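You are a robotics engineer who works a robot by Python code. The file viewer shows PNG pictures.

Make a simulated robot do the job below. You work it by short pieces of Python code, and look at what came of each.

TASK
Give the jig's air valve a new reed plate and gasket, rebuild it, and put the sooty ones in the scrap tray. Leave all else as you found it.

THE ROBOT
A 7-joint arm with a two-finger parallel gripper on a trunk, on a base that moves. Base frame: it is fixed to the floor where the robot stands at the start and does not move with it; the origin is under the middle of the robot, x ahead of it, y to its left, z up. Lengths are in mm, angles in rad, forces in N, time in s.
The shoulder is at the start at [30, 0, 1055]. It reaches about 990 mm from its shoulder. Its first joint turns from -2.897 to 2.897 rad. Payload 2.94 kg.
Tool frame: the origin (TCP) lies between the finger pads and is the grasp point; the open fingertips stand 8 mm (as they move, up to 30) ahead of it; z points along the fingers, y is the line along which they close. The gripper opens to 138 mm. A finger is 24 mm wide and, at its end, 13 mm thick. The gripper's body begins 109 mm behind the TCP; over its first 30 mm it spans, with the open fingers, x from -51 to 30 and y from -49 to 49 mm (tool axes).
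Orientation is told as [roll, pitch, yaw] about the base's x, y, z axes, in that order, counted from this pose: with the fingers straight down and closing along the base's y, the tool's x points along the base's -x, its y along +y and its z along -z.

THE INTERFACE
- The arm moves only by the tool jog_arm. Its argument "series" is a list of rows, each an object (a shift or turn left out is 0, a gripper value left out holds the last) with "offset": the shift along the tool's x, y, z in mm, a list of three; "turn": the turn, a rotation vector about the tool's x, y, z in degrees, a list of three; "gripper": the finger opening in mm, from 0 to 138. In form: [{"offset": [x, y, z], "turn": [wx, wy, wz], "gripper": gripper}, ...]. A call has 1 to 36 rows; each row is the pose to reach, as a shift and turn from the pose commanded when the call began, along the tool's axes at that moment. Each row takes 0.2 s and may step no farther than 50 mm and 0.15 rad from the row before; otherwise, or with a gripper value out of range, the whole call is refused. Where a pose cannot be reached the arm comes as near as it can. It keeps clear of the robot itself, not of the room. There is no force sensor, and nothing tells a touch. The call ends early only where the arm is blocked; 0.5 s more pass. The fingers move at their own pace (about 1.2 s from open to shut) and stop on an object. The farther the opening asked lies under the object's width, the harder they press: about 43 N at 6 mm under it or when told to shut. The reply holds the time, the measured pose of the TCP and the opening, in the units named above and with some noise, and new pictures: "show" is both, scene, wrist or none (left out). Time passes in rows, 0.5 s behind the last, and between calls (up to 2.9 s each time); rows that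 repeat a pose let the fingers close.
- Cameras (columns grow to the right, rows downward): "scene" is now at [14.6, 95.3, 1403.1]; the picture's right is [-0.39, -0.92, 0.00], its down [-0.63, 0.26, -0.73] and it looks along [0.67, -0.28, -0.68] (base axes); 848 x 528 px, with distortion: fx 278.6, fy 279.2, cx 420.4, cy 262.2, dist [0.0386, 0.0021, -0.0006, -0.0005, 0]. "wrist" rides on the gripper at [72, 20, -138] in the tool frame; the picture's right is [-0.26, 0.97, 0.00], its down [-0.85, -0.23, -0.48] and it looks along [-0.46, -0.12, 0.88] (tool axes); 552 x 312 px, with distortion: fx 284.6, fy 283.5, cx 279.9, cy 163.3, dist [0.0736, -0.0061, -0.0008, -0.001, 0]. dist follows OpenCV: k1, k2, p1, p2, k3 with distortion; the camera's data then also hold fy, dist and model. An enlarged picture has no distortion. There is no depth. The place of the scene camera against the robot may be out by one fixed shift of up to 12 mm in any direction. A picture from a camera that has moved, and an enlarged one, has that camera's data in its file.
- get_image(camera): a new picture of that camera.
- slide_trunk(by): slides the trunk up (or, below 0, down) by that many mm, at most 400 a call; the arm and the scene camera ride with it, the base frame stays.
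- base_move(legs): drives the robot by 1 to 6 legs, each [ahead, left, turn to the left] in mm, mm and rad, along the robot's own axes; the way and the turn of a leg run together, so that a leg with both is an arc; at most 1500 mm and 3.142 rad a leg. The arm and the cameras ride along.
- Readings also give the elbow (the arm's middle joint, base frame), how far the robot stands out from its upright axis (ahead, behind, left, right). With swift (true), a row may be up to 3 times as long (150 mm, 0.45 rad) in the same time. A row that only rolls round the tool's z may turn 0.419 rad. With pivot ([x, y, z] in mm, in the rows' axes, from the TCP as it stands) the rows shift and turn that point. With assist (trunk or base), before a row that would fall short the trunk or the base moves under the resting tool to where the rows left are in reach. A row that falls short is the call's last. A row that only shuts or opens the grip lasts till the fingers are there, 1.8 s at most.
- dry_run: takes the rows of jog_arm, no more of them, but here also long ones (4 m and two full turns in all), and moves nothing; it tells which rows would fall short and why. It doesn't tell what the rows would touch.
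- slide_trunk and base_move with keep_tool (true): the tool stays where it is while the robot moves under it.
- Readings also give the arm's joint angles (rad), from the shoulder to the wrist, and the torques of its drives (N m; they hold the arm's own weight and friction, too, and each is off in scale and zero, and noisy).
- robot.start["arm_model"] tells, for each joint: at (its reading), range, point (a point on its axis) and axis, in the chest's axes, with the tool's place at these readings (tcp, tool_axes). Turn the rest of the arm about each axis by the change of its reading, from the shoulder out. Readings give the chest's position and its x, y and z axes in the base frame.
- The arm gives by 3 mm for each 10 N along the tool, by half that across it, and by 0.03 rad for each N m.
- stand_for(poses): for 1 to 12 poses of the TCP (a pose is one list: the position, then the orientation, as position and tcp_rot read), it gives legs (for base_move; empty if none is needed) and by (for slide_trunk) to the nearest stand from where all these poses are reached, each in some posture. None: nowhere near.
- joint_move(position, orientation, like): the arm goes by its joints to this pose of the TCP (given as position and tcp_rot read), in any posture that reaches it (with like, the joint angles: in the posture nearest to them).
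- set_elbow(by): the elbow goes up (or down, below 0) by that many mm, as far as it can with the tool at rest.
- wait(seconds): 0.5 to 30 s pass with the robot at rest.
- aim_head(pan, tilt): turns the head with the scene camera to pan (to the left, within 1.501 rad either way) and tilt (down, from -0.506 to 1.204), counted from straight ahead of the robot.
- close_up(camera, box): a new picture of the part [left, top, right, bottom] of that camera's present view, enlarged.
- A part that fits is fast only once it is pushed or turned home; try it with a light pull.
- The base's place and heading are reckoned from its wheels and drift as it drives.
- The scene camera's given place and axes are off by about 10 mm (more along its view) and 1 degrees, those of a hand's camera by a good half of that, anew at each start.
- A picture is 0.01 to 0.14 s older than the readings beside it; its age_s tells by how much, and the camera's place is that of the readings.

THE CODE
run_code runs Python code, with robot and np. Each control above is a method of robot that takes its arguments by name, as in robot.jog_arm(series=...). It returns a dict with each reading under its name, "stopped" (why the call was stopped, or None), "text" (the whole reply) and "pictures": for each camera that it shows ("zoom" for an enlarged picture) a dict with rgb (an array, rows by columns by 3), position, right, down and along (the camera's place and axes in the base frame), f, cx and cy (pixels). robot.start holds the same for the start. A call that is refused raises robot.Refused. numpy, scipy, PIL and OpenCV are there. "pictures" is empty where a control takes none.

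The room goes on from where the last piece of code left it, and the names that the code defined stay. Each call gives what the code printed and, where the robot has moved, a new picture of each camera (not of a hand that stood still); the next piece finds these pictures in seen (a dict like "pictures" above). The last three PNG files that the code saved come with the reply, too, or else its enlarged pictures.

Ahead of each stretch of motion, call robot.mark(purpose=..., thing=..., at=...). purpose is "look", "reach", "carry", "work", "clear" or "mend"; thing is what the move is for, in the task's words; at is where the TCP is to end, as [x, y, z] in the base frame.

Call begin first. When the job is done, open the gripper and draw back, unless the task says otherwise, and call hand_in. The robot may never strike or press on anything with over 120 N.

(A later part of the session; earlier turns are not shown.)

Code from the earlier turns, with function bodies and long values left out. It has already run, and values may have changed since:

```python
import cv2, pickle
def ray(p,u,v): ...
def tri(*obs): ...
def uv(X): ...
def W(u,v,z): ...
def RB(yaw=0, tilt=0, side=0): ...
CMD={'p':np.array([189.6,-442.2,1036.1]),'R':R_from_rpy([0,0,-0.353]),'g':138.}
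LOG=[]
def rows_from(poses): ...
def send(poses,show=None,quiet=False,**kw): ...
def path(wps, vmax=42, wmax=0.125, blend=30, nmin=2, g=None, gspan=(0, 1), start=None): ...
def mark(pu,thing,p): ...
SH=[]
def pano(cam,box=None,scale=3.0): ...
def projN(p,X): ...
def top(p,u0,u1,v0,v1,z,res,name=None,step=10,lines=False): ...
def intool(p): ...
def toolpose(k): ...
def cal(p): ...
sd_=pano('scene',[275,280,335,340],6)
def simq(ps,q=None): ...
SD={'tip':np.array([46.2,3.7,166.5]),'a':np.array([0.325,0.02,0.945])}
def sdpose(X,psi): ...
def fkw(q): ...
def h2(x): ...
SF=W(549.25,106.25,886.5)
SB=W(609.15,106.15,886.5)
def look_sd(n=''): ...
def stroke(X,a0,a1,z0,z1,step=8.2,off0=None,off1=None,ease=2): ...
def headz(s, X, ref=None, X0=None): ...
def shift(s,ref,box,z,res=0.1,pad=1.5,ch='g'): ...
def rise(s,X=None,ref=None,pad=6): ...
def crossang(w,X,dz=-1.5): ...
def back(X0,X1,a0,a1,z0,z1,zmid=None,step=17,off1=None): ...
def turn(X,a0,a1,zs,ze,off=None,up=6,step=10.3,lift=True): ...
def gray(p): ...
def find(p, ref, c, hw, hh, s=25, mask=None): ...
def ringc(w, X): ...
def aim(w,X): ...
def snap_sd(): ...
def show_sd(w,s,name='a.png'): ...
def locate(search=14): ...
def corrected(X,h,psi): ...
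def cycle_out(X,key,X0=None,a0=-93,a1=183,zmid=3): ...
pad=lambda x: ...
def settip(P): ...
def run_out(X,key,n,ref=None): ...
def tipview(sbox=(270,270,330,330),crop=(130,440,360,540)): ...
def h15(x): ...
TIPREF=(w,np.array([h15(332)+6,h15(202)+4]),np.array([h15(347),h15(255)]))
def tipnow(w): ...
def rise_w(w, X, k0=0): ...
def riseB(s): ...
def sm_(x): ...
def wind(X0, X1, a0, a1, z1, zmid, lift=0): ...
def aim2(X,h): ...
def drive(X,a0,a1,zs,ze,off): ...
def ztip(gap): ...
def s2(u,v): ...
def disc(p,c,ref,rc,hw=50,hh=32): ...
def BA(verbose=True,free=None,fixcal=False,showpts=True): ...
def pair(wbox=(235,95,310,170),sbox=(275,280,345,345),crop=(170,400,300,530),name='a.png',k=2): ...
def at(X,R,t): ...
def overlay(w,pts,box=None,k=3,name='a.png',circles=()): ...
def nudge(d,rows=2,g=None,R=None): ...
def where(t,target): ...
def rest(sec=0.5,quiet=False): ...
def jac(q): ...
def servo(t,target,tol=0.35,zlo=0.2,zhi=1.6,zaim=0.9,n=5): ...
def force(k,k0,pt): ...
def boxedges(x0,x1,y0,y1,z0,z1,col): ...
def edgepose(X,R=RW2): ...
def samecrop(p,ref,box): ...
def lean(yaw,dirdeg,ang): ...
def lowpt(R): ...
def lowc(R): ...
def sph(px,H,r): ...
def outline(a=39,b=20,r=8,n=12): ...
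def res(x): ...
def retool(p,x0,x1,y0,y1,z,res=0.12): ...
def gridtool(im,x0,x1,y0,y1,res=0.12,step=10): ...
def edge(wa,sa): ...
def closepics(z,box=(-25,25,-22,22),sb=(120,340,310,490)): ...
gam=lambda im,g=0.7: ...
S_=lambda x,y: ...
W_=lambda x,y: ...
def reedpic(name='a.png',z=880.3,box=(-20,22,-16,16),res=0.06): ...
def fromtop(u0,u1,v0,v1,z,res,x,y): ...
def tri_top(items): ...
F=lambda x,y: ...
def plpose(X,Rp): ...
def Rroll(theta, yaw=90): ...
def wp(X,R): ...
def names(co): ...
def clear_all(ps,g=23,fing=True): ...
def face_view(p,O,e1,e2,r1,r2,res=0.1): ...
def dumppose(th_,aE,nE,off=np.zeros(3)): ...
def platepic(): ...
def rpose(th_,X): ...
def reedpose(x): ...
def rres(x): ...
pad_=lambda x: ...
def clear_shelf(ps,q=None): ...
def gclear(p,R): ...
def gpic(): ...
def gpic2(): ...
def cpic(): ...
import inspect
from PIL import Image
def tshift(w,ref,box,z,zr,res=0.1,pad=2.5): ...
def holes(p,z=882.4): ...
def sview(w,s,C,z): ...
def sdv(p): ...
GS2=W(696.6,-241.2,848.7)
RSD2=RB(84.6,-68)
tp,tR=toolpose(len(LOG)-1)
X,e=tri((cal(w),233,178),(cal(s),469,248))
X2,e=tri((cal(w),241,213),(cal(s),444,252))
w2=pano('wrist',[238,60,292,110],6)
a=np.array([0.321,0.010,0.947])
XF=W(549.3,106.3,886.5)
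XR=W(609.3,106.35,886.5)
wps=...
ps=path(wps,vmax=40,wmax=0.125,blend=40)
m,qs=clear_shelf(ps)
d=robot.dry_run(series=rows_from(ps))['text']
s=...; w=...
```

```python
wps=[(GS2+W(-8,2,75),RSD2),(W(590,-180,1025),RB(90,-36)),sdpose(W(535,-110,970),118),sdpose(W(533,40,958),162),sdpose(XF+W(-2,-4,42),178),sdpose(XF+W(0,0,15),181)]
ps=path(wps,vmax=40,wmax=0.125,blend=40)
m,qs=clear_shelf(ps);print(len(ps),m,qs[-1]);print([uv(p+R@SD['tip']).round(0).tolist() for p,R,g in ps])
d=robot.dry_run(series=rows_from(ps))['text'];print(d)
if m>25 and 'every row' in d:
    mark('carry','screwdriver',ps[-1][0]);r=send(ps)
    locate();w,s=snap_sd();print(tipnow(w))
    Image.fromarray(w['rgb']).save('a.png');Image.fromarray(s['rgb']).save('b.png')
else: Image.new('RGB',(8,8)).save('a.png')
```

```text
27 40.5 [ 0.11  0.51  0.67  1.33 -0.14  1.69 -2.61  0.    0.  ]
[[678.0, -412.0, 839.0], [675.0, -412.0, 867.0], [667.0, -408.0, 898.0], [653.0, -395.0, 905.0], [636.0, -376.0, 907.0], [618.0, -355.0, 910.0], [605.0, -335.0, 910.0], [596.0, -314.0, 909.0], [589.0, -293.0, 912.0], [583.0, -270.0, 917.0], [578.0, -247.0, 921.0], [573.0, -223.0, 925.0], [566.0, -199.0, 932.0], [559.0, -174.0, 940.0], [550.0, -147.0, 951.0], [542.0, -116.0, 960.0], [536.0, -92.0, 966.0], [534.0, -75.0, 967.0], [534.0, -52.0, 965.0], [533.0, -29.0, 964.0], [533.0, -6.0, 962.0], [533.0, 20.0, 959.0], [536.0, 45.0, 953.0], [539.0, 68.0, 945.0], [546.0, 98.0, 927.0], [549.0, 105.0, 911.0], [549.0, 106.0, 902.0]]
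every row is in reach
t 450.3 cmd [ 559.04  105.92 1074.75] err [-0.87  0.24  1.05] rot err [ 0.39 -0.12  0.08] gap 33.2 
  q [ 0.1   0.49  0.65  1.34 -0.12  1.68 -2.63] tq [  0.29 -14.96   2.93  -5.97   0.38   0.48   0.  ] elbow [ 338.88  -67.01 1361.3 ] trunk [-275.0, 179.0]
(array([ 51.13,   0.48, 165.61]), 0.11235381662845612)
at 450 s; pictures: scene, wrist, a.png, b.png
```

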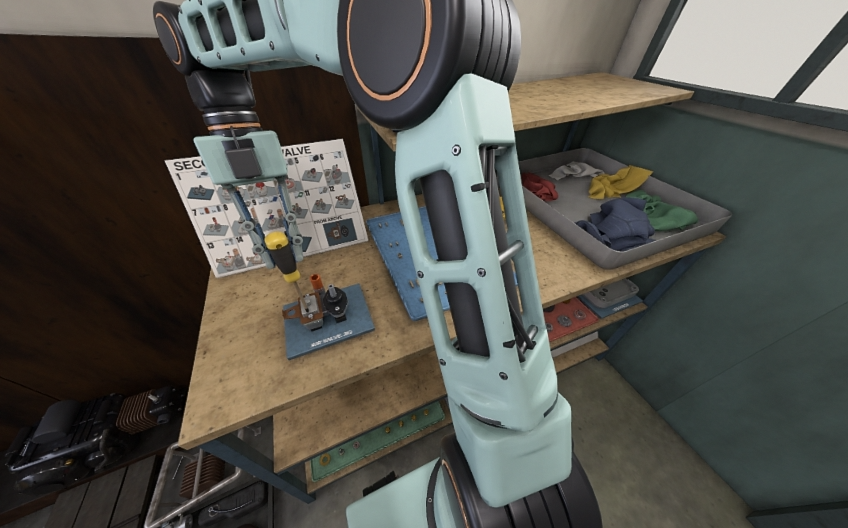

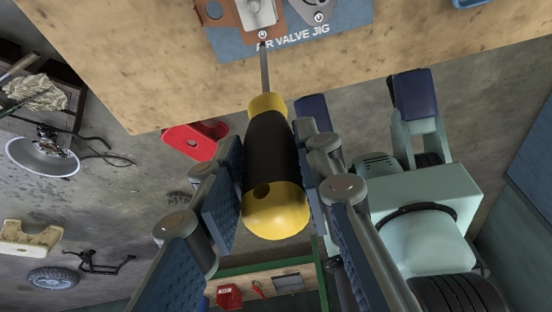

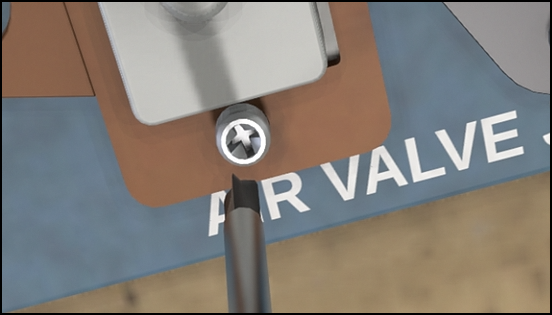

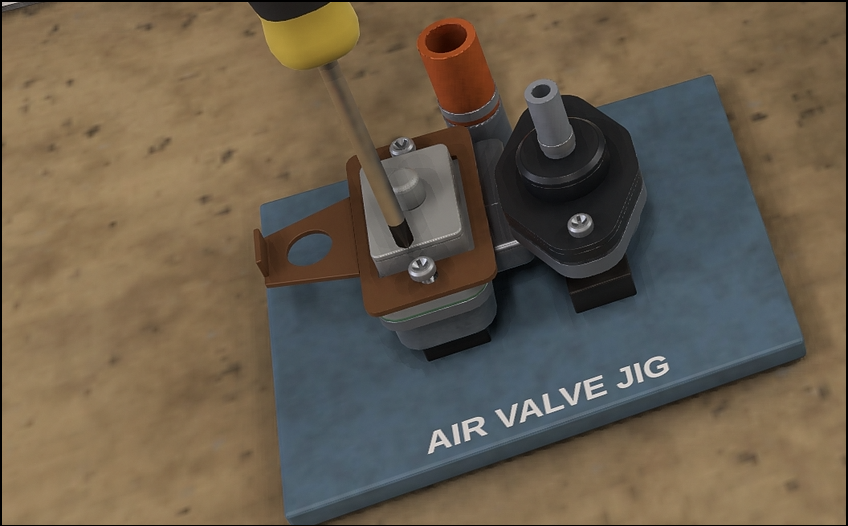

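```python
ref,tip,base=TIPREF;print(tip,base,ref['log'])
def crop(p,c,k=8,hw=30): 
    x,y=int(c[0]),int(c[1]);return cv2.resize(p['rgb'][y-hw:y+hw,x-hw:x+hw],None,fx=k,fy=k,interpolation=cv2.INTER_CUBIC)
a=crop(ref,tip);cv2.circle(a,tuple(int(v) for v in ((tip-np.floor(tip)+30+.5)*8)),3,(255,0,0),-1)
b=crop(w,(240,190));c=crop(s,(403,236))
Image.fromarray(gam(np.hstack([a,b,c]))).save('a.png')
w2=pano('wrist',[238,60,292,110],6);Image.fromarray(w2['rgb']).save('b.png')
```

```text
[227.17 138.5 ] [231.17 169.83] 25
at 450 s; pictures: a.png, b.png
```

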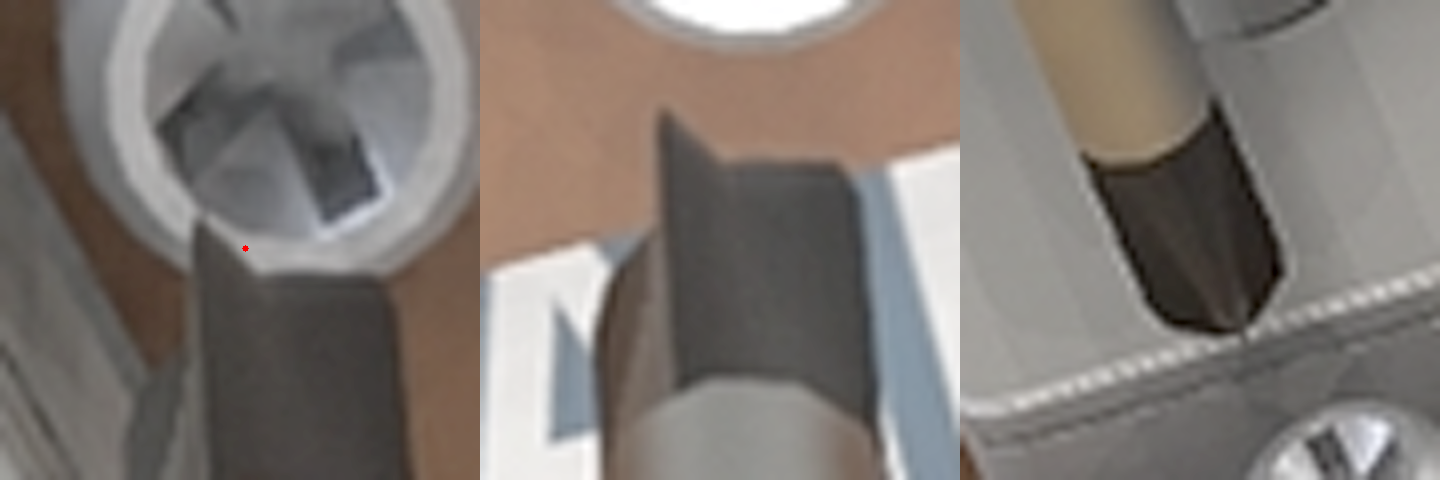

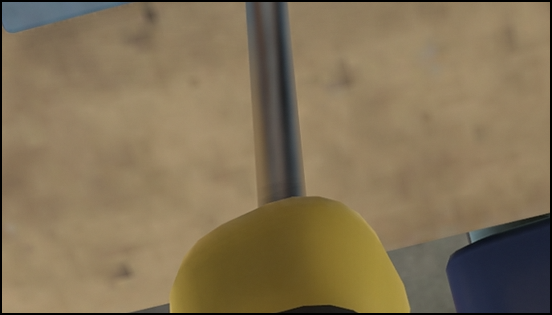

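```python
tp,tR=toolpose(len(LOG)-1)
X,e=tri((cal(w),238.0,177.0),(cal(s),407.5,247.8));print(uv(X),e,tR.T@(X-tp))
n1=np.cross(ray(cal(w),238.0,177.0)[1],ray(cal(w2),280.3,190)[1]);n2=np.cross(ray(cal(s),407.5,247.8)[1],ray(cal(s),330,68)[1])
a=np.cross(n1,n2);a/=np.linalg.norm(a);a*=-np.sign(a[2]);print(uv(a),tR.T@a)
for z in(889,889.7,890.4): C,sc=ringc(w,XF*[1,1,0]+[0,0,z]);print(uv(C),sc)
print(rise(s,XF)); 
Image.fromarray(np.hstack([gam(top(cal(p),543,555,100.3,112.3,889.7,0.025,None,2))[:480,:480] for p in(w,s)])).save('a.png')
```

```text
[548.45 107.66 901.74] [0.01, 0.01] [ 46.76   1.34 167.3 ]
[-0.02  0.01 -1.  ] [0.31 0.01 0.95]
[548.5  106.45 889.  ] 246.98809814453125
[548.75 106.4  889.7 ] 248.86404418945312
[549.05 106.35 890.4 ] 249.92843627929688
('head', array([2.18, 0.38, 0.91]), 'bracket', array([-0.84, -1.17,  0.99]), 'body', array([-0.36, -0.2 ,  0.65]), 'rise 3.05')
at 450 s; pictures: a.png
```

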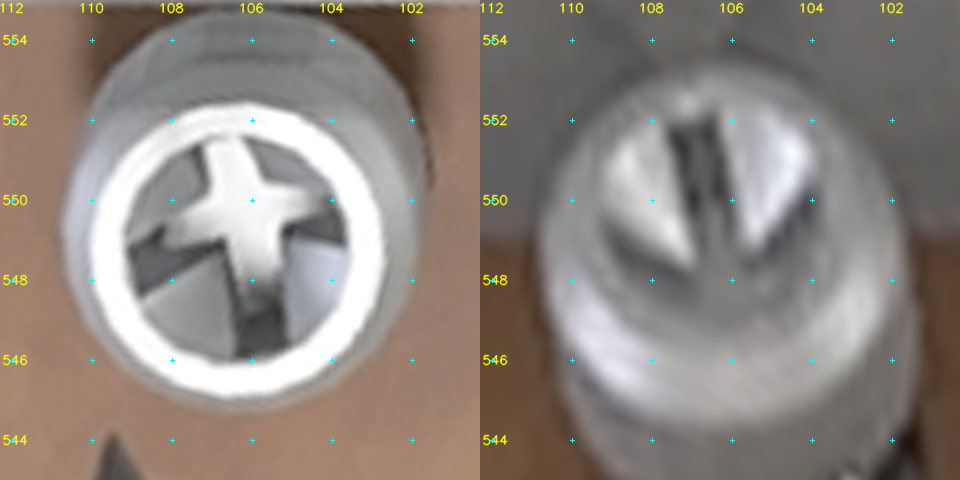

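```python
SD['tip']=np.array([46.76,1.34,167.3]);a=np.array([0.315,0.010,0.949]);SD['a']=a/np.linalg.norm(a)
TIPREF=(w,np.array([238.0,177.0]),np.array([242.0,208.3]))
ims=[]
off,e=aim2(XF,3.6);print(uv(off))
k0=len(LOG)-1
mark('work','screw',sdpose(XF+W(0,0,-2),-93)[0])
ps=[(*sdpose(XF+off+[0,0,z],181),None) for z in (11,6,2.5,-0.6)]
r=send(ps)
print(force(len(LOG)-1,k0,SD['tip']))
locate();w,s=snap_sd();tp,tR=toolpose(len(LOG)-1);print(uv(tp+tR@SD['tip']-XF),tipnow(w),rise(s,XF))
Image.fromarray(cv2.resize(w['rgb'][100:260,160:320],None,fx=4,fy=4,interpolation=cv2.INTER_CUBIC)).save('a.png');Image.fromarray(cv2.resize(s['rgb'][180:340,330:510],None,fx=4,fy=4,interpolation=cv2.INTER_CUBIC)).save('b.png')
```

```text
aim [  0.49  -1.28 -11.65] ring off [-0.4   0.05] ring 251 tip seen [ 46.75   1.38 167.3 ] 1.0 model [ 46.76   1.34 167.3 ]
[ 0.8  -1.42  0.  ]
t 451.4 cmd [ 558.43  104.62 1059.42] err [-0.27  0.15  0.98] rot err [ 0.42 -0.36  0.11] gap 33.2 
  q [ 0.11  0.49  0.64  1.39 -0.12  1.63 -2.63] tq [  0.7  -13.62   2.41  -6.07   0.06   0.57   0.02] elbow [ 341.08  -71.53 1360.4 ] trunk [-275.0, 179.0]
(array([0.15, 0.68, 1.1 ]), array([-0.42, -0.71, -1.01]))
[ 0.04  0.01 -0.11] (array([ 46.76,   1.32, 167.3 ]), 0.9767409563064575) ('head', array([1.92, 0.43, 0.89]), 'bracket', array([-0.86, -1.1 ,  0.99]), 'body', array([-0.38, -0.1 ,  0.65]), 'rise 2.76')
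at 451 s; pictures: scene, wrist, a.png, b.png
```

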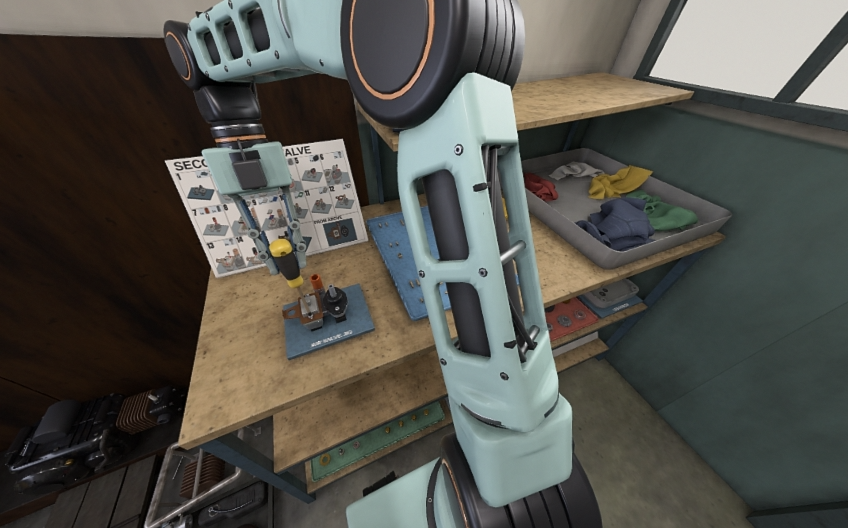

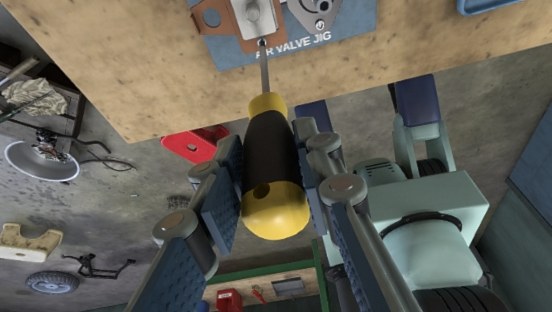

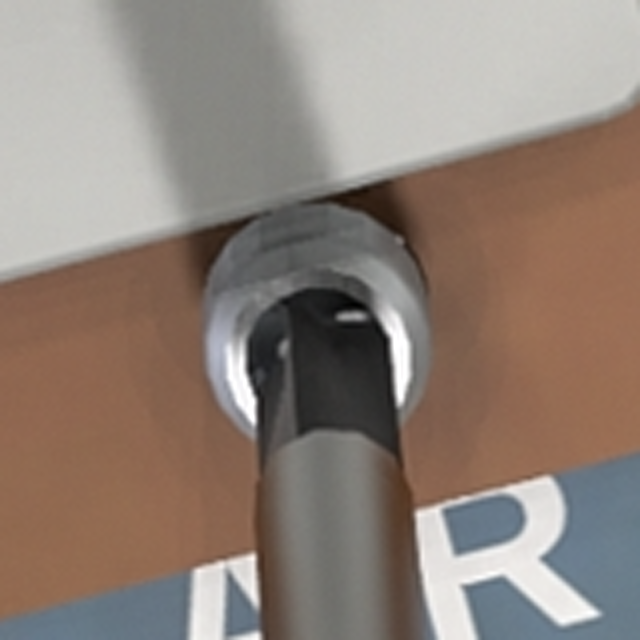

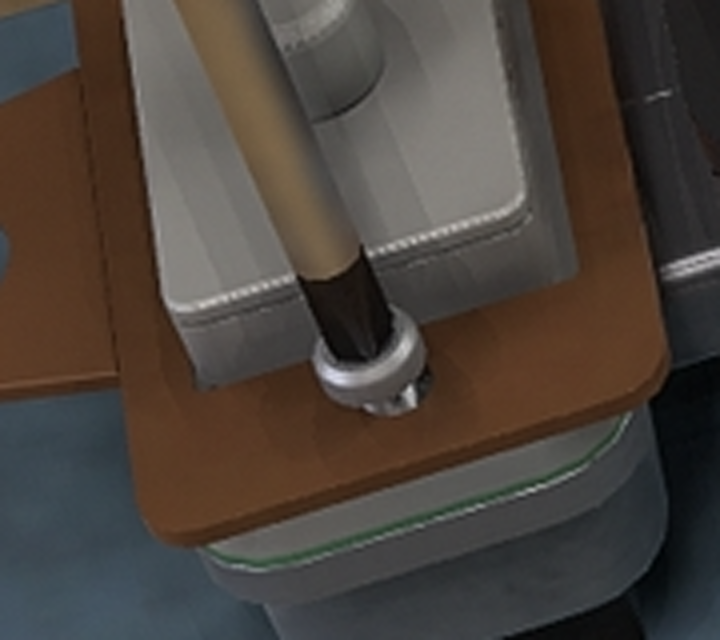

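```python
ps=[(*sdpose(XF+off+[0,0,-2.0],181),None)]+stroke(XF,181,-93,-2.0,-2.8,step=8.5,off0=off,off1=off*0.3,ease=1.6)
print(len(ps),clear_shelf(ps)[0],simq(ps)[-1])
r=send(ps)
def chk(X,h):
    locate();w,s=snap_sd();tp,tR=toolpose(len(LOG)-1);P,cc=tipnow(w);print('tip',uv(tp+tR@SD['tip']-X),'inhand',P,round(cc,2),rise(s,X) if X is XF else '')
    a=cv2.resize(w['rgb'][100:260,160:320],None,fx=3,fy=3,interpolation=cv2.INTER_CUBIC);b=cv2.resize(s['rgb'][110:350,310:550],None,fx=2,fy=2,interpolation=cv2.INTER_CUBIC)
    Image.fromarray(np.hstack([a,b])).save('a.png');return w,s
w,s=chk(XF,3)
```

```text
35 149.5 [-0.14  0.38  0.57  1.53 -0.42  1.53  2.4   0.    0.  ]
t 459.3 cmd [ 550.38  114.17 1057.22] err [-1.89  1.22  2.88] rot err [-0.21 -0.41 -0.13] gap 33.2 
  q [-0.35  0.34  0.29  1.54 -0.34  1.5   2.33] tq [ -0.22 -10.82   0.39  -4.9   -0.29   0.14   0.05] elbow [ 280.13  -10.41 1383.3 ] trunk [-275.0, 179.0]
tip [-0.15 -0.3  -0.69] inhand [ 47.21   1.58 167.15] 0.65 ('head', array([1.43, 0.27, 0.9 ]), 'bracket', array([-0.83, -1.12,  0.99]), 'body', array([-0.49, -0.18,  0.68]), 'rise 2.30')
at 459 s; pictures: scene, wrist, a.png
```

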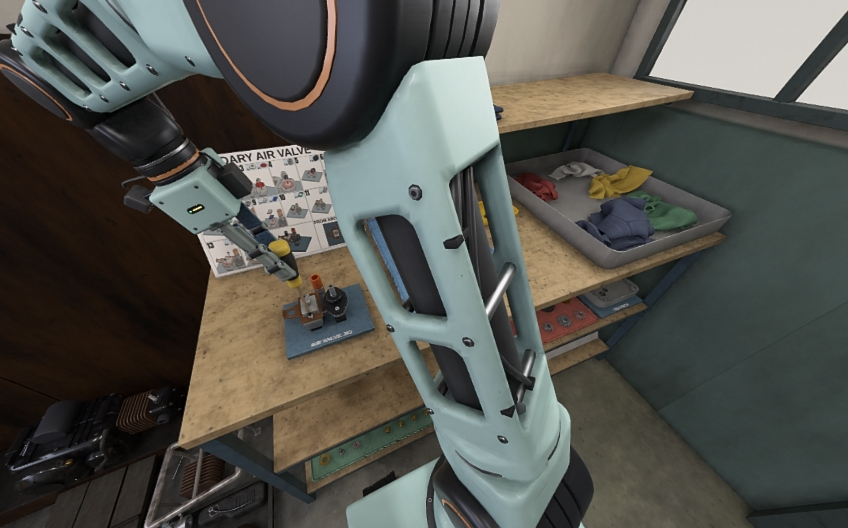

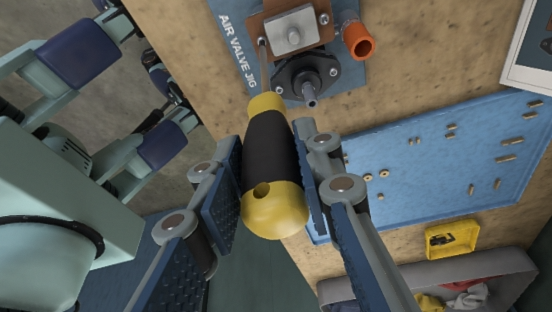

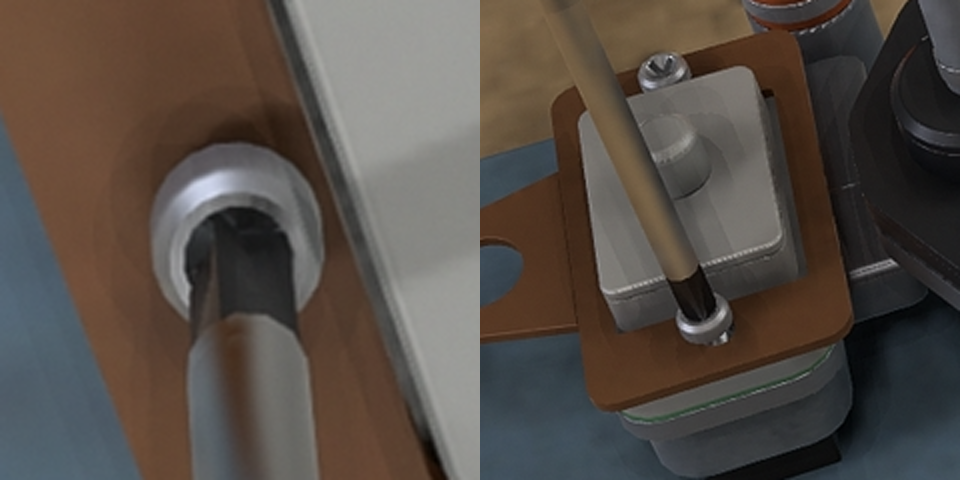

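```python
ims=[]
ps=wind(XF,XF,-93,181,7,8.5,lift=8.5)
print(len(ps),clear_shelf(ps)[0]);r=send(ps,swift=True)
off,e=aim2(XF,3.0);print(uv(off))
Image.fromarray(np.hstack([im[:360] for im in ims])).save('a.png')
```

```text
22 151.3
t 464.2 cmd [ 557.63  106.04 1067.02] err [-1.59 -0.44 -0.82] rot err [ 0.22 -0.1   0.02] gap 33.2 
  q [-0.18  0.43  0.22  1.37  0.04  1.64 -2.77] tq [ -0.41 -14.82   1.22  -6.23   0.12   0.66  -0.02] elbow [ 319.21  -26.29 1367.4 ] trunk [-275.0, 179.0]
aim [ 1.21 -0.66 -4.03] ring off [-0.35  0.  ] ring 144 tip seen [ 48.01   1.32 166.89] 0.99 model [ 46.76   1.34 167.3 ]
[ 1.21 -0.66  0.  ]
at 464 s; pictures: scene, wrist, a.png
```

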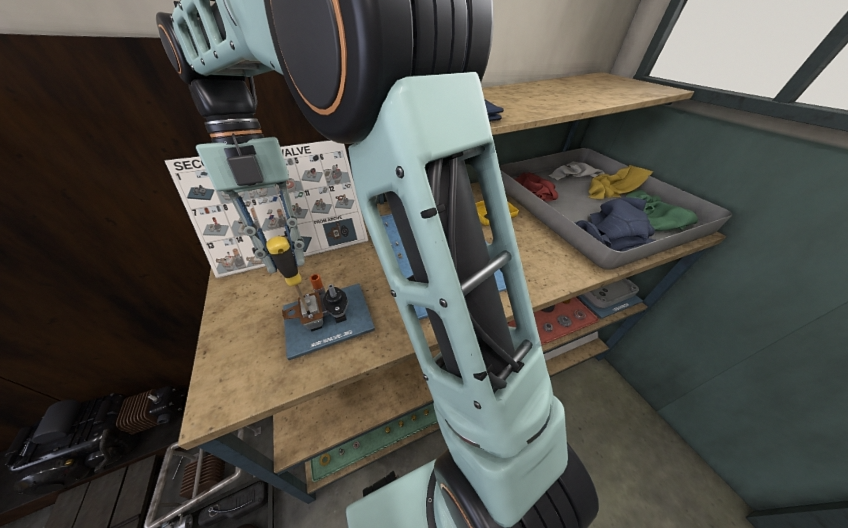

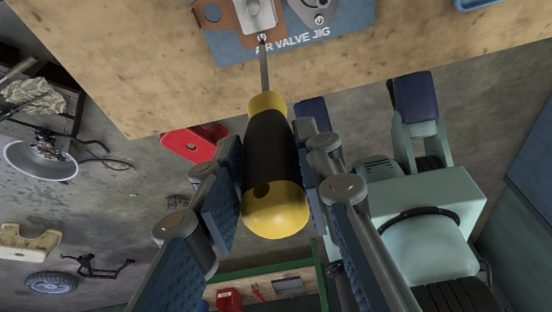

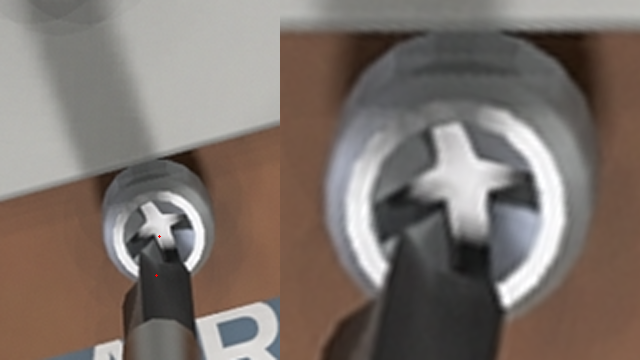

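```python
def aim3(X,h,psi=181):
    locate();w,s=snap_sd();P,cc=tipnow(w)
    if cc>0.85:
        d=P-SD['tip'];SD['tip']=P;a=SD['a']+d/165;SD['a']=a/np.linalg.norm(a)
    C,sc=ringc(w,X+[0,0,h]);tp,tR=toolpose(len(LOG)-1)
    e=C-(tp+tR@SD['tip']);print('aim',uv(e),'ring off',uv(C-X)[:2],'ring',round(sc),'tip seen',P,round(cc,2),'model',SD['tip'],SD['a'], rise(s,X)[1] if X is XF else '')
    im=cv2.resize(w['rgb'][60:240,160:300],None,fx=2,fy=2,interpolation=cv2.INTER_CUBIC)
    for Y in (C,tp+tR@SD['tip']): cv2.circle(im,tuple(np.round((projN(cal(w),Y)-[160,60]+.5)*2-.5).astype(int).tolist()),1,(255,0,0),-1)
    ims.append(im);ims.append(cv2.resize(crossang(w,X,h-1.5),(360,360)));ims.append(cv2.resize(s['rgb'][120:300,340:480],None,fx=2,fy=2,interpolation=cv2.INTER_CUBIC))
    off=CMD['p']+CMD['R']@SD['tip']+e-X;off[2]=0;return off,e
def tipz(X,kref=None):
    locate();tp,tR=toolpose(len(LOG)-1);print('  tip at',uv(tp+tR@SD['tip']-X))
ims=[]
off,e=aim3(XF,3.0)
r=drive(XF,181,-93,-2.5,-3.2,off);tipz(XF)
if not r['stopped']:
    r=send(wind(XF,XF,-93,181,6.5,8,lift=8.5),swift=True)
    off,e=aim3(XF,2.4)
Image.fromarray(np.hstack([im[:360] for im in ims])).save('a.png')
```

```text
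aim [-0.14 -0.69 -4.05] ring off [-0.4   0.05] ring 148 tip seen [ 48.01   1.32 166.89] 0.99 model [ 48.01   1.32 166.89] [0.32 0.01 0.95] [1.42 0.33 0.94]
t 471.8 cmd [ 550.5   114.47 1056.76] err [-1.43  1.67  2.34] rot err [-0.37 -0.34  0.04] gap 33.2 
  q [-0.41  0.34  0.22  1.54 -0.33  1.5   2.32] tq [  0.2  -11.25   0.69  -5.15   0.18   0.2   -0.03] elbow [ 280.08   -3.93 1386.2 ] trunk [-275.0, 179.0]
  tip at [-0.37 -0.39 -0.99]
t 476.7 cmd [ 557.7   106.04 1066.46] err [-1.68  0.19  0.34] rot err [ 0.32 -0.01 -0.  ] gap 33.2 
  q [-0.22  0.43  0.15  1.36  0.06  1.65 -2.79] tq [ -0.18 -15.5    0.98  -6.18   0.28   0.52   0.05] elbow [ 321.42  -25.05 1365.5 ] trunk [-275.0, 179.0]
aim [ 1.29 -0.45 -3.92] ring off [-0.4   0.05] ring 141 tip seen [ 48.69   1.13 166.65] 0.79 model [ 48.01   1.32 166.89] [0.32 0.01 0.95] [1.24 0.21 0.96]
at 477 s; pictures: scene, wrist, a.png
```

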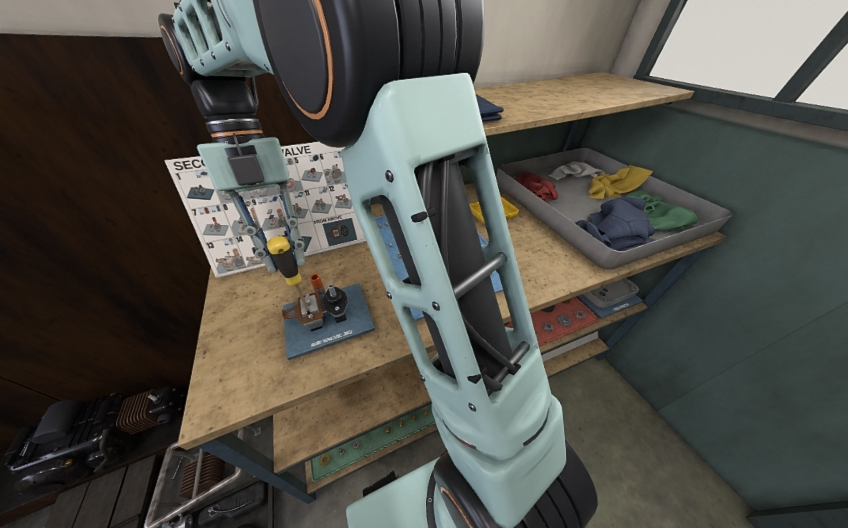

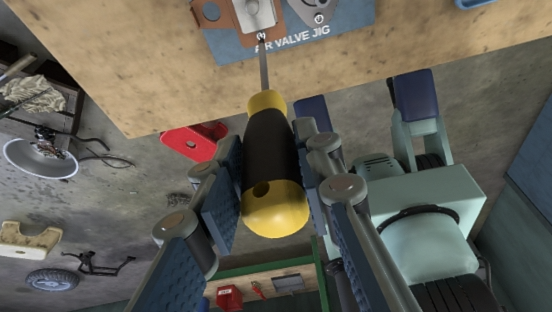

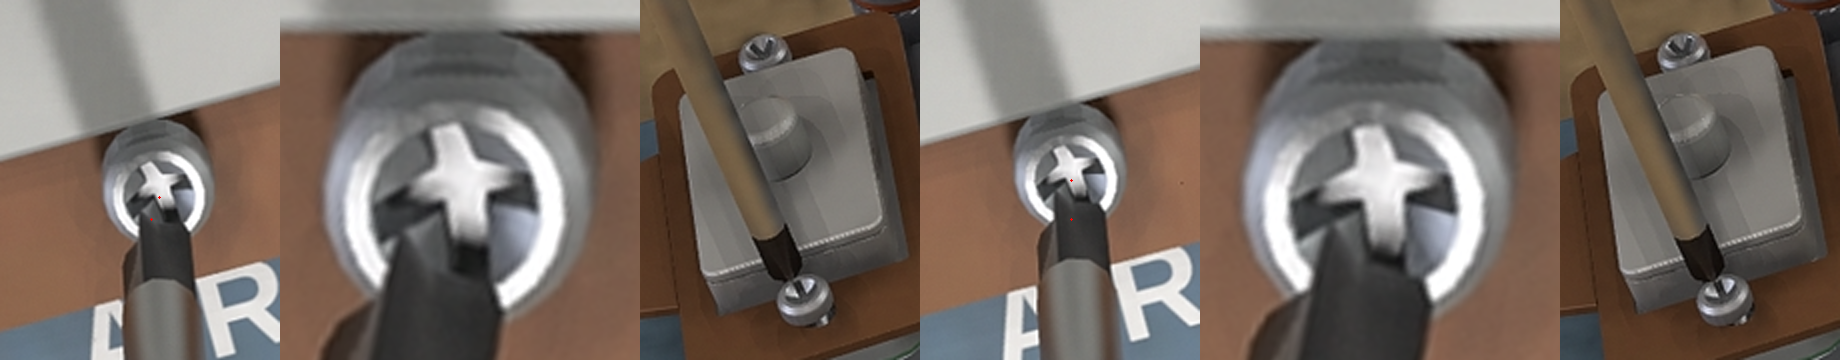

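```python
scn=[p for p in SH if p['cam']=='scene' and p['log']>=k0 and p['rgb'].shape==s['rgb'].shape]
def hh(s,ref=sd_):
    a=shift(s,ref,(543.3,550.3,101.3,111.3),886.5,pad=6,ch='s');b=shift(s,ref,(544,556,44,58),886.5,ch='g');c=shift(s,ref,(555,585,132,156),882.5,ch='s',pad=2.5)
    return 'head',a,'other screw',b,'bracket',c,'h %.2f'%((a[0]-b[0])*0.915)
for p in scn: print(p['log'],hh(p))
im=[gam(top(cal(p),535,565,96,116,886.5,0.06,None,5)) for p in [sd_,scn[0],scn[3],scn[-1]]]
Image.fromarray(np.hstack(im)).save('a.png')
```

```text
172 ('head', array([2.18, 0.38, 0.91]), 'other screw', array([-0.25, -0.1 ,  0.99]), 'bracket', array([-0.83, -1.18,  1.  ]), 'h 2.23')
172 ('head', array([2.18, 0.38, 0.92]), 'other screw', array([-0.25, -0.1 ,  0.99]), 'bracket', array([-0.83, -1.19,  1.  ]), 'h 2.23')
173 ('head', array([1.92, 0.43, 0.89]), 'other screw', array([-0.28, -0.01,  0.98]), 'bracket', array([-0.86, -1.12,  1.  ]), 'h 2.01')
174 ('head', array([1.43, 0.27, 0.9 ]), 'other screw', array([-0.25, -0.06,  0.99]), 'bracket', array([-0.82, -1.14,  0.99]), 'h 1.54')
175 ('head', array([1.41, 0.33, 0.94]), 'other screw', array([-0.35, -0.01,  0.98]), 'bracket', array([-0.93, -1.1 ,  0.99]), 'h 1.62')
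175 ('head', array([1.42, 0.33, 0.94]), 'other screw', array([-0.35, -0.01,  0.98]), 'bracket', array([-0.94, -1.1 ,  0.99]), 'h 1.62')
177 ('head', array([1.24, 0.21, 0.96]), 'other screw', array([-0.25, -0.08,  0.99]), 'bracket', array([-0.8 , -1.15,  0.99]), 'h 1.36')
at 477 s; pictures: a.png
```

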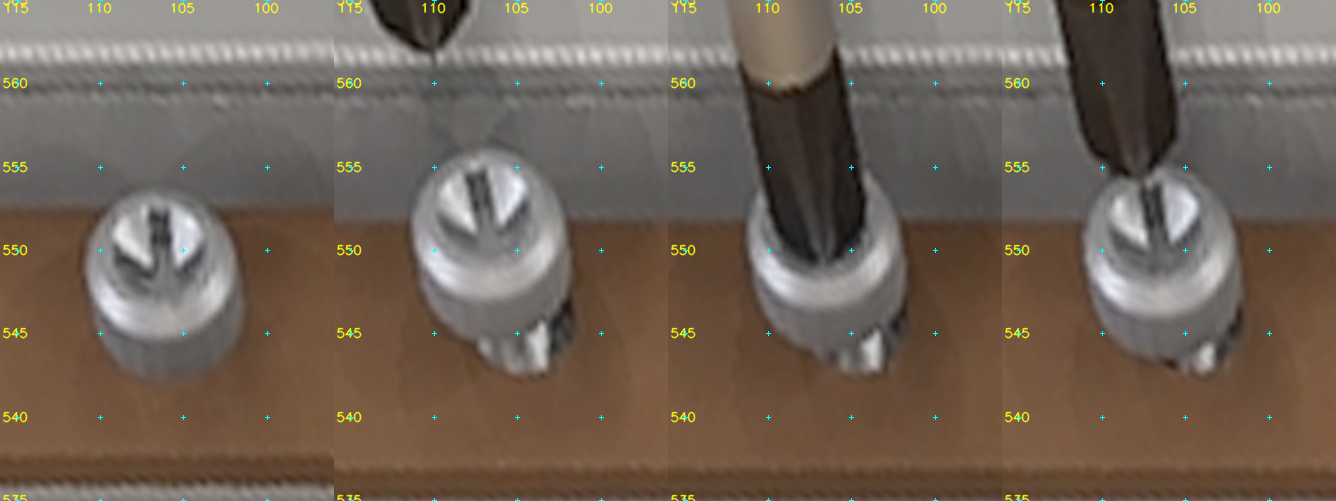

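```python
def hh(s,ref=sd_):
    a=shift(s,ref,(543.3,550.3,101.3,111.3),886.5,pad=6,ch='s');b=shift(s,ref,(544,556,44,58),886.5,ch='g')
    return round((a[0]-b[0])*1.2,2),a.round(2),b.round(2)
src=inspect.getsource(aim3).replace("cc>0.85","cc>0.72").replace("rise(s,X)[1]","hh(s)");exec(src)
def drive(X,a0,a1,zs,ze,off):
    ps=[(*sdpose(X+off+[0,0,z],a0),None) for z in (zs+4,zs+1,zs)]+stroke(X,a0,a1,zs,ze,step=8.55,off0=off,off1=off*0.3,ease=1.6)
    r=send(ps[:36]) if len(ps)<=36 else send(ps[:2]+ps[3:]) 
    return r
print(len(stroke(XF,181,-93,0,0,step=8.55,ease=1.6)))
ims=[]
off,e=aim3(XF,2.4)
r=drive(XF,178,-93,-3.0,-3.7,off);tipz(XF)
if not r['stopped']:
    r=send(wind(XF,XF,-93,179,6,7.5,lift=8.5),swift=True)
    off,e=aim3(XF,1.8)
Image.fromarray(np.hstack([im[:360] for im in ims])).save('a.png')
```

```text
34
aim [ 0.56 -0.63 -3.94] ring off [-0.45  0.05] ring 140 tip seen [ 48.69   1.13 166.65] 0.79 model [ 48.69   1.13 166.65] [0.33 0.01 0.95] (np.float64(1.82), array([1.26, 0.22, 0.96]), array([-0.25, -0.09,  0.99]))
t 484.2 cmd [ 550.52  114.56 1056.22] err [-1.97  0.1   3.08] rot err [-0.49 -0.39 -0.03] gap 33.2 
  q [-0.49  0.33  0.13  1.53 -0.3   1.5   2.3 ] tq [  0.18 -12.     0.38  -4.63  -0.28  -0.05   0.08] elbow [ 272.17    5.41 1382.3 ] trunk [-275.0, 179.0]
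  tip at [-0.46 -0.63 -1.35]
t 488.8 cmd [ 557.72  105.76 1065.92] err [-0.66  0.53 -0.82] rot err [0.13 0.08 0.25] gap 33.2 
  q [-0.27  0.43  0.09  1.36  0.09  1.66 -2.78] tq [ -0.23 -15.12   0.67  -6.45   0.16   0.69   0.09] elbow [ 317.73  -18.21 1370.  ] trunk [-275.0, 179.0]
aim [ 1.01 -0.44 -3.95] ring off [-0.45 -0.1 ] ring 135 tip seen [ 48.78   0.83 166.63] 0.6 model [ 48.69   1.13 166.65] [0.33 0.01 0.95] (np.float64(1.2), array([0.67, 0.28, 0.98]), array([-0.33,  0.07,  0.99]))
at 489 s; pictures: scene, wrist, a.png
```

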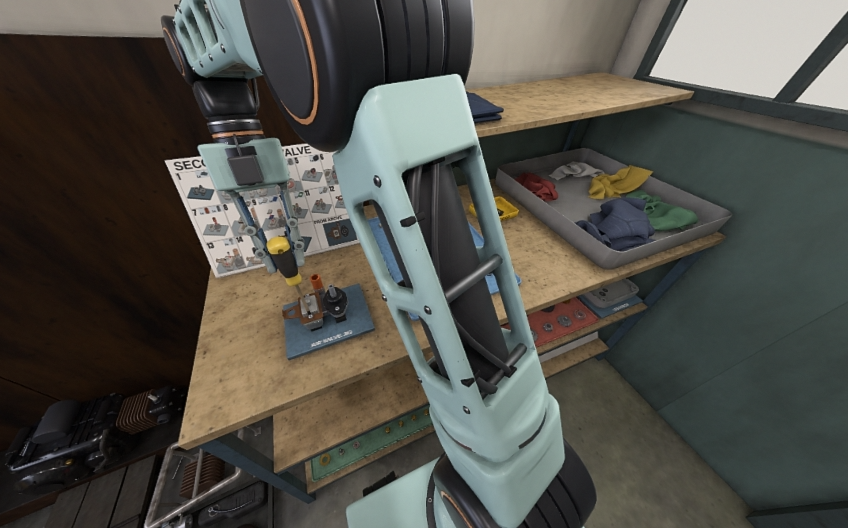

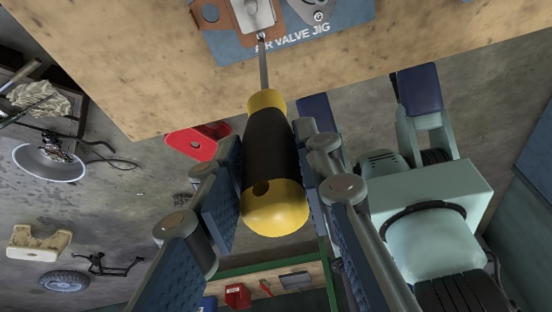

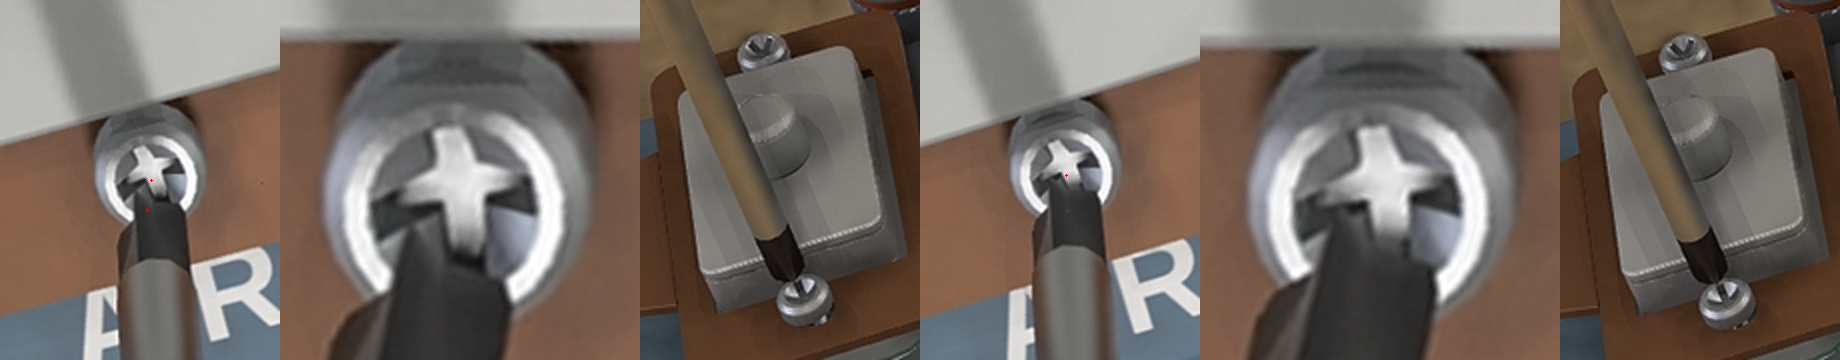

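```python
ims=[]
SD['tip']=np.array([48.95,0.9,166.6]);off[:]=CMD['p']+CMD['R']@SD['tip']+e-W(0.25,0.2,0)-XF;off[2]=0;print(uv(off))
r=drive(XF,179,-93,-3.5,-4.2,off);tipz(XF)
if not r['stopped']:
    ps=wind(XF,XR,-93,123,8.5,25,lift=9);print(clear_shelf(ps)[0],[uv(p+R@SD['tip']).round(0).tolist() for p,R,g in ps])
    mark('work','screw',sdpose(XR+W(0,0,-2),-143)[0])
    r=send(ps,swift=True)
    off,e=aim3(XR,3.6)
    w,s=snap_sd();print(hh(s))
Image.fromarray(np.hstack([im[:360] for im in ims])).save('a.png');Image.fromarray(s['rgb']).save('b.png')
```

```text
[ 1.02 -0.41  0.  ]
t 496.4 cmd [ 550.66  114.3  1055.75] err [-3.51  0.38  3.25] rot err [-0.32 -0.58 -0.16] gap 33.2 
  q [-0.53  0.33  0.07  1.54 -0.29  1.49  2.29] tq [  0.02 -12.21   0.06  -4.65  -0.4    0.25   0.1 ] elbow [ 268.24    6.84 1385.  ] trunk [-275.0, 179.0]
  tip at [-0.46 -0.52 -1.68]
120.2 [[550.0, 106.0, 886.0], [550.0, 106.0, 890.0], [549.0, 106.0, 894.0], [549.0, 106.0, 899.0], [550.0, 106.0, 905.0], [553.0, 106.0, 910.0], [559.0, 106.0, 912.0], [566.0, 106.0, 912.0], [574.0, 106.0, 912.0], [583.0, 106.0, 912.0], [591.0, 106.0, 912.0], [599.0, 106.0, 912.0], [605.0, 106.0, 912.0], [608.0, 106.0, 911.0], [609.0, 106.0, 907.0], [609.0, 106.0, 902.0], [609.0, 106.0, 897.0], [609.0, 106.0, 895.0]]
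t 500.5 cmd [ 613.22   99.16 1068.45] err [-2.84 -1.38  0.75] rot err [ 0.13 -0.51  0.06] gap 33.2 
  q [-0.08  0.41  0.13  1.4   0.27  1.45 -1.99] tq [ -0.34 -14.46   0.94  -7.05   0.45   0.34   0.04] elbow [ 314.74  -52.66 1372.1 ] trunk [-275.0, 179.0]
aim [ 0.39 -0.5  -5.39] ring off [-0.55  0.3 ] ring 97 tip seen [ 48.36   2.34 166.79] 0.51 model [ 48.95   0.9  166.6 ] [0.33 0.01 0.95] 
(np.float64(0.64), array([0.14, 0.08, 0.99]), array([-0.39, -0.03,  0.99]))
at 500 s; pictures: scene, wrist, a.png, b.png
```

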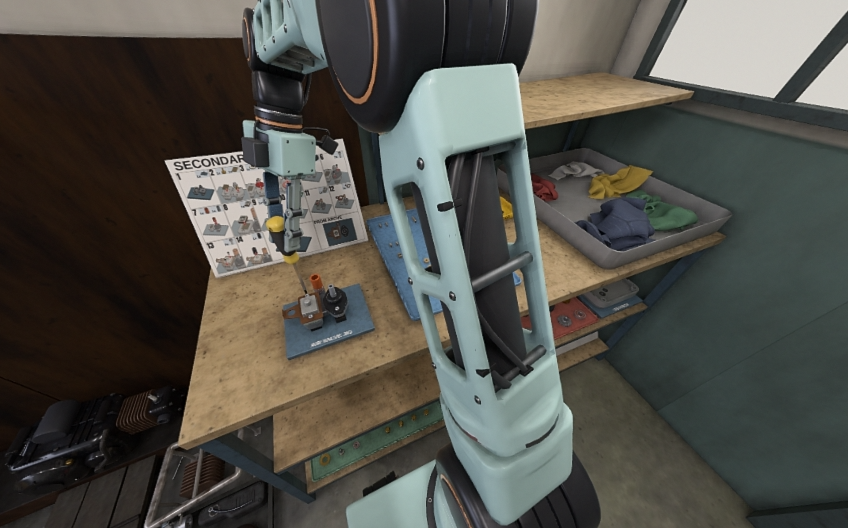

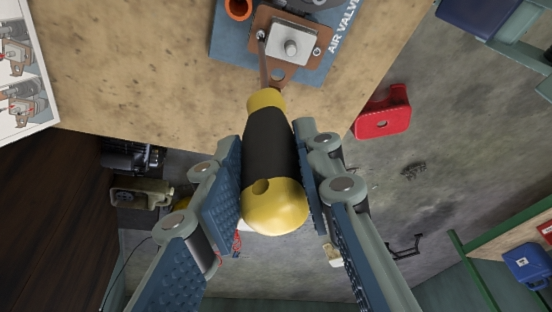

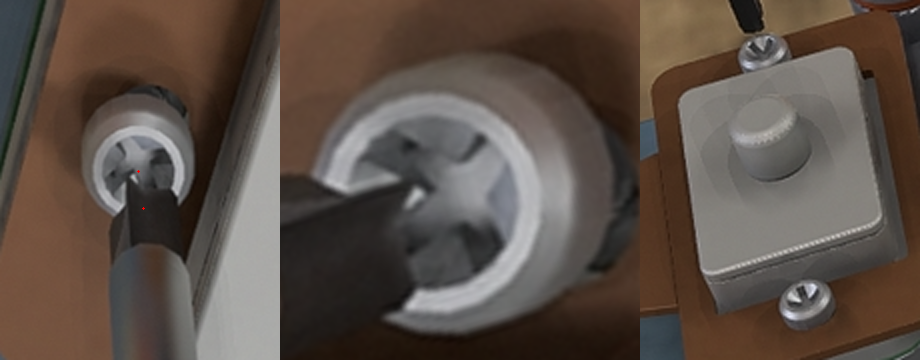

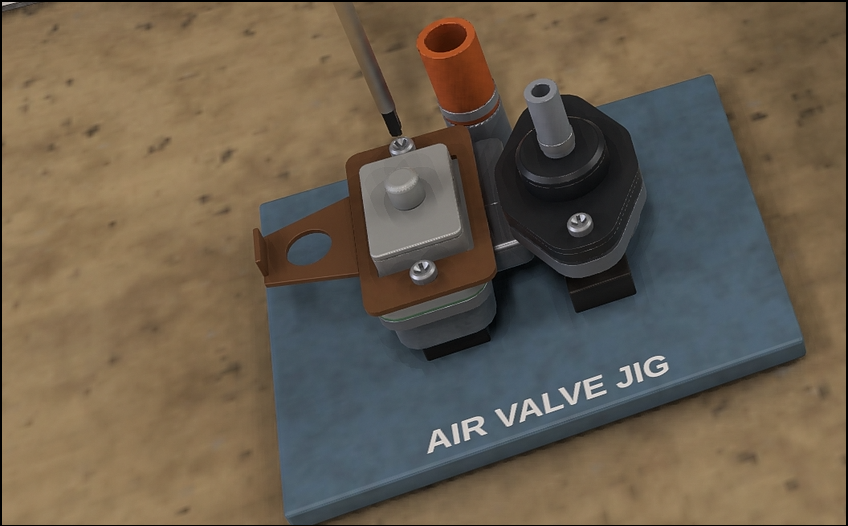

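```python
def tipcrop(w,k=8,hw=34):
    tp,tR=toolpose(w['log']);q=projN(intool(w),SD['tip']);x,y=int(q[0]),int(q[1])
    im=gam(cv2.resize(w['rgb'][y-hw:y+hw,x-hw:x+hw],None,fx=k,fy=k,interpolation=cv2.INTER_CUBIC)).copy()
    cv2.circle(im,tuple(int(v) for v in (q-[x-hw,y-hw]+.5)*k),3,(255,0,0),-1);return im,(x-hw,y-hw)
ws=[p for p in SH if p['cam']=='wrist' and p['log']>=k0 and p['rgb'].shape==w['rgb'].shape]
print([p['log'] for p in ws])
out=[tipcrop(p) for p in (ws[-5],ws[-3],w)];print([o[1] for o in out])
Image.fromarray(np.hstack([o[0] for o in out])).save('a.png')
tp,tR=toolpose(len(LOG)-1);q=projN(cal(s),tp+tR@SD['tip']);print(q)
im=gam(cv2.resize(s['rgb'][100:170,365:435],None,fx=8,fy=8,interpolation=cv2.INTER_CUBIC)).copy();cv2.circle(im,tuple(int(v) for v in (q-[365,100]+.5)*8),3,(255,0,0),-1);Image.fromarray(im).save('b.png')
```

```text
[172, 172, 172, 173, 174, 175, 175, 177, 177, 179, 181, 181]
[(197, 129), (197, 129), (197, 129)]
[394.6  136.54]
at 500 s; pictures: a.png, b.png
```

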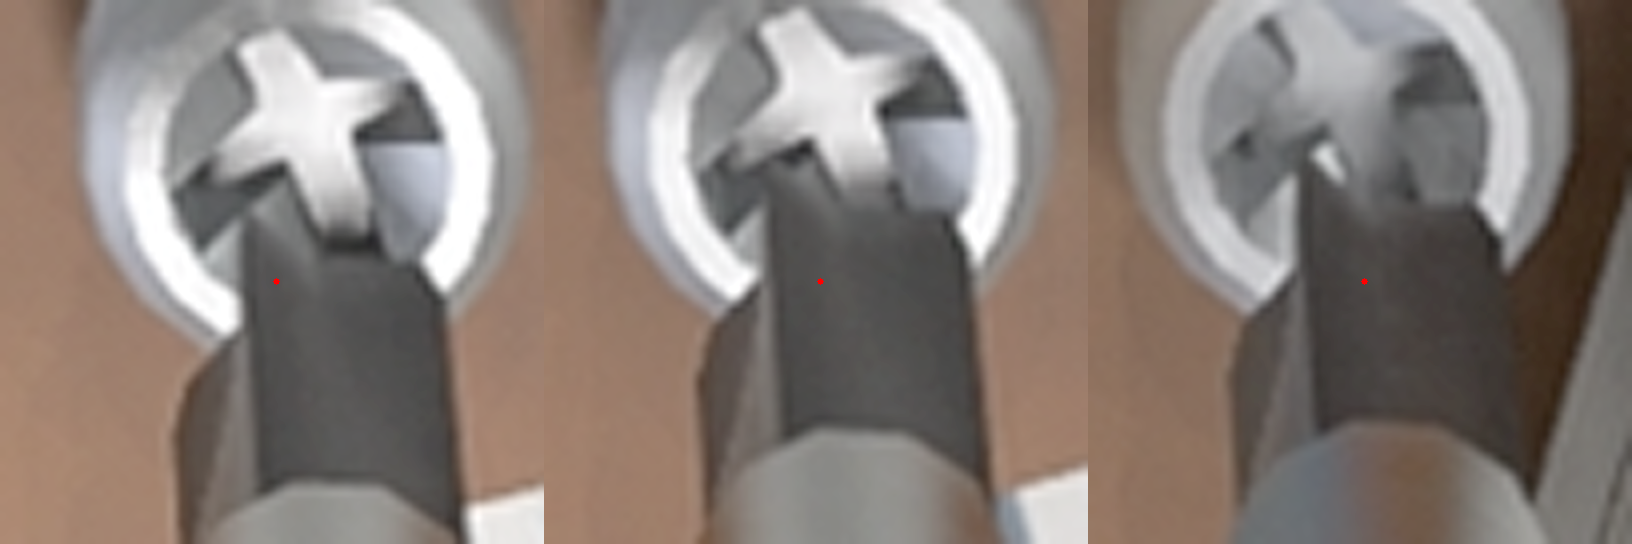

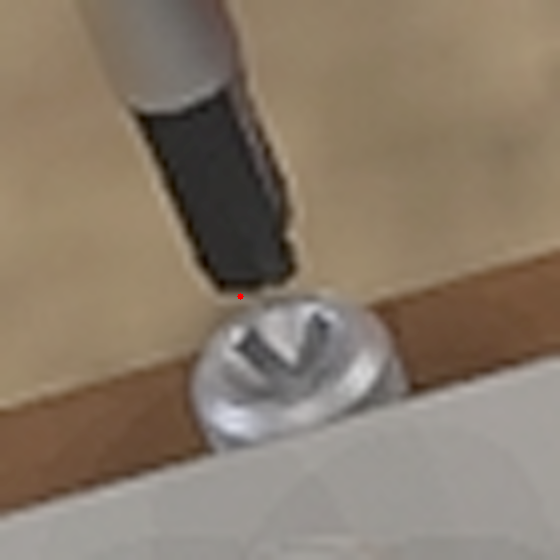

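```python
X,e_=tri((cal(w),228.9,152.6),(cal(s),398.5,136.0));print(uv(X),e_,tR.T@(X-tp))
TIPREF=(w,np.array([228.9,152.6]),np.array([233.,178.]))
def tipnow(w):
    ref,tip,base=TIPREF
    k=w['f']/ref['f'];M=np.array([[k,0,w['cx']-k*ref['cx']],[0,k,w['cy']-k*ref['cy']]])
    def F(im):
        g=cv2.GaussianBlur(np.log(im.astype(np.float32).max(2)+12),(0,0),0.8);return np.minimum(np.hypot(cv2.Sobel(g,cv2.CV_32F,1,0),cv2.Sobel(g,cv2.CV_32F,0,1)),0.8)
    g=F(cv2.warpAffine(w['rgb'],M,ref['rgb'].shape[1::-1],flags=cv2.INTER_CUBIC|cv2.WARP_INVERSE_MAP));x,y=int(base[0]),int(base[1]);hw,hh_,sr=24,24,32
    t=F(ref['rgb'])[y-hh_:y+hh_+1,x-hw:x+hw+1];m=np.zeros_like(t);cv2.fillPoly(m,[np.array([[11,0],[40,0],[43,20],[46,48],[2,48],[2,14]])],1)
    cc=np.nan_to_num(cv2.matchTemplate(g[y-hh_-sr:y+hh_+sr+1,x-hw-sr:x+hw+sr+1],t,cv2.TM_CCOEFF_NORMED,mask=m));j,i=np.unravel_index(cc.argmax(),cc.shape)
    d=np.array([i-sr,j-sr],float);c=intool(ref);o,e=ray(c,*(tip+d));P=o+e*((SD['tip']-o)@SD['a'])/(e@SD['a']);return P,float(cc.max())
for p in ws: print(p['log'],tipnow(p))
Image.new('RGB',(8,8)).save('a.png')
```

```text
[609.04 105.96 894.54] [0.0, 0.0] [ 50.56   1.   167.04]
172 (array([ 46.53,   1.25, 167.43]), 0.7275749444961548)
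172 (array([ 56.38,  -2.24, 164.06]), 0.0)
172 (array([ 46.53,   1.25, 167.43]), 0.7243320345878601)
173 (array([ 46.53,   1.25, 167.43]), 0.6786096692085266)
174 (array([ 47.01,   1.24, 167.27]), 0.5506447553634644)
175 (array([ 47.77,   1.32, 167.  ]), 0.7049756646156311)
175 (array([ 47.77,   1.32, 167.  ]), 0.703424334526062)
177 (array([ 49.32,   1.32, 166.47]), 0.7631703019142151)
177 (array([ 49.32,   1.32, 166.47]), 0.7636646032333374)
179 (array([ 50.44,   1.18, 166.08]), 0.7585855722427368)
181 (array([ 50.62,   1.08, 166.02]), 0.9944506883621216)
181 (array([ 50.62,   1.08, 166.02]), 1.0)
at 500 s; pictures: a.png
```

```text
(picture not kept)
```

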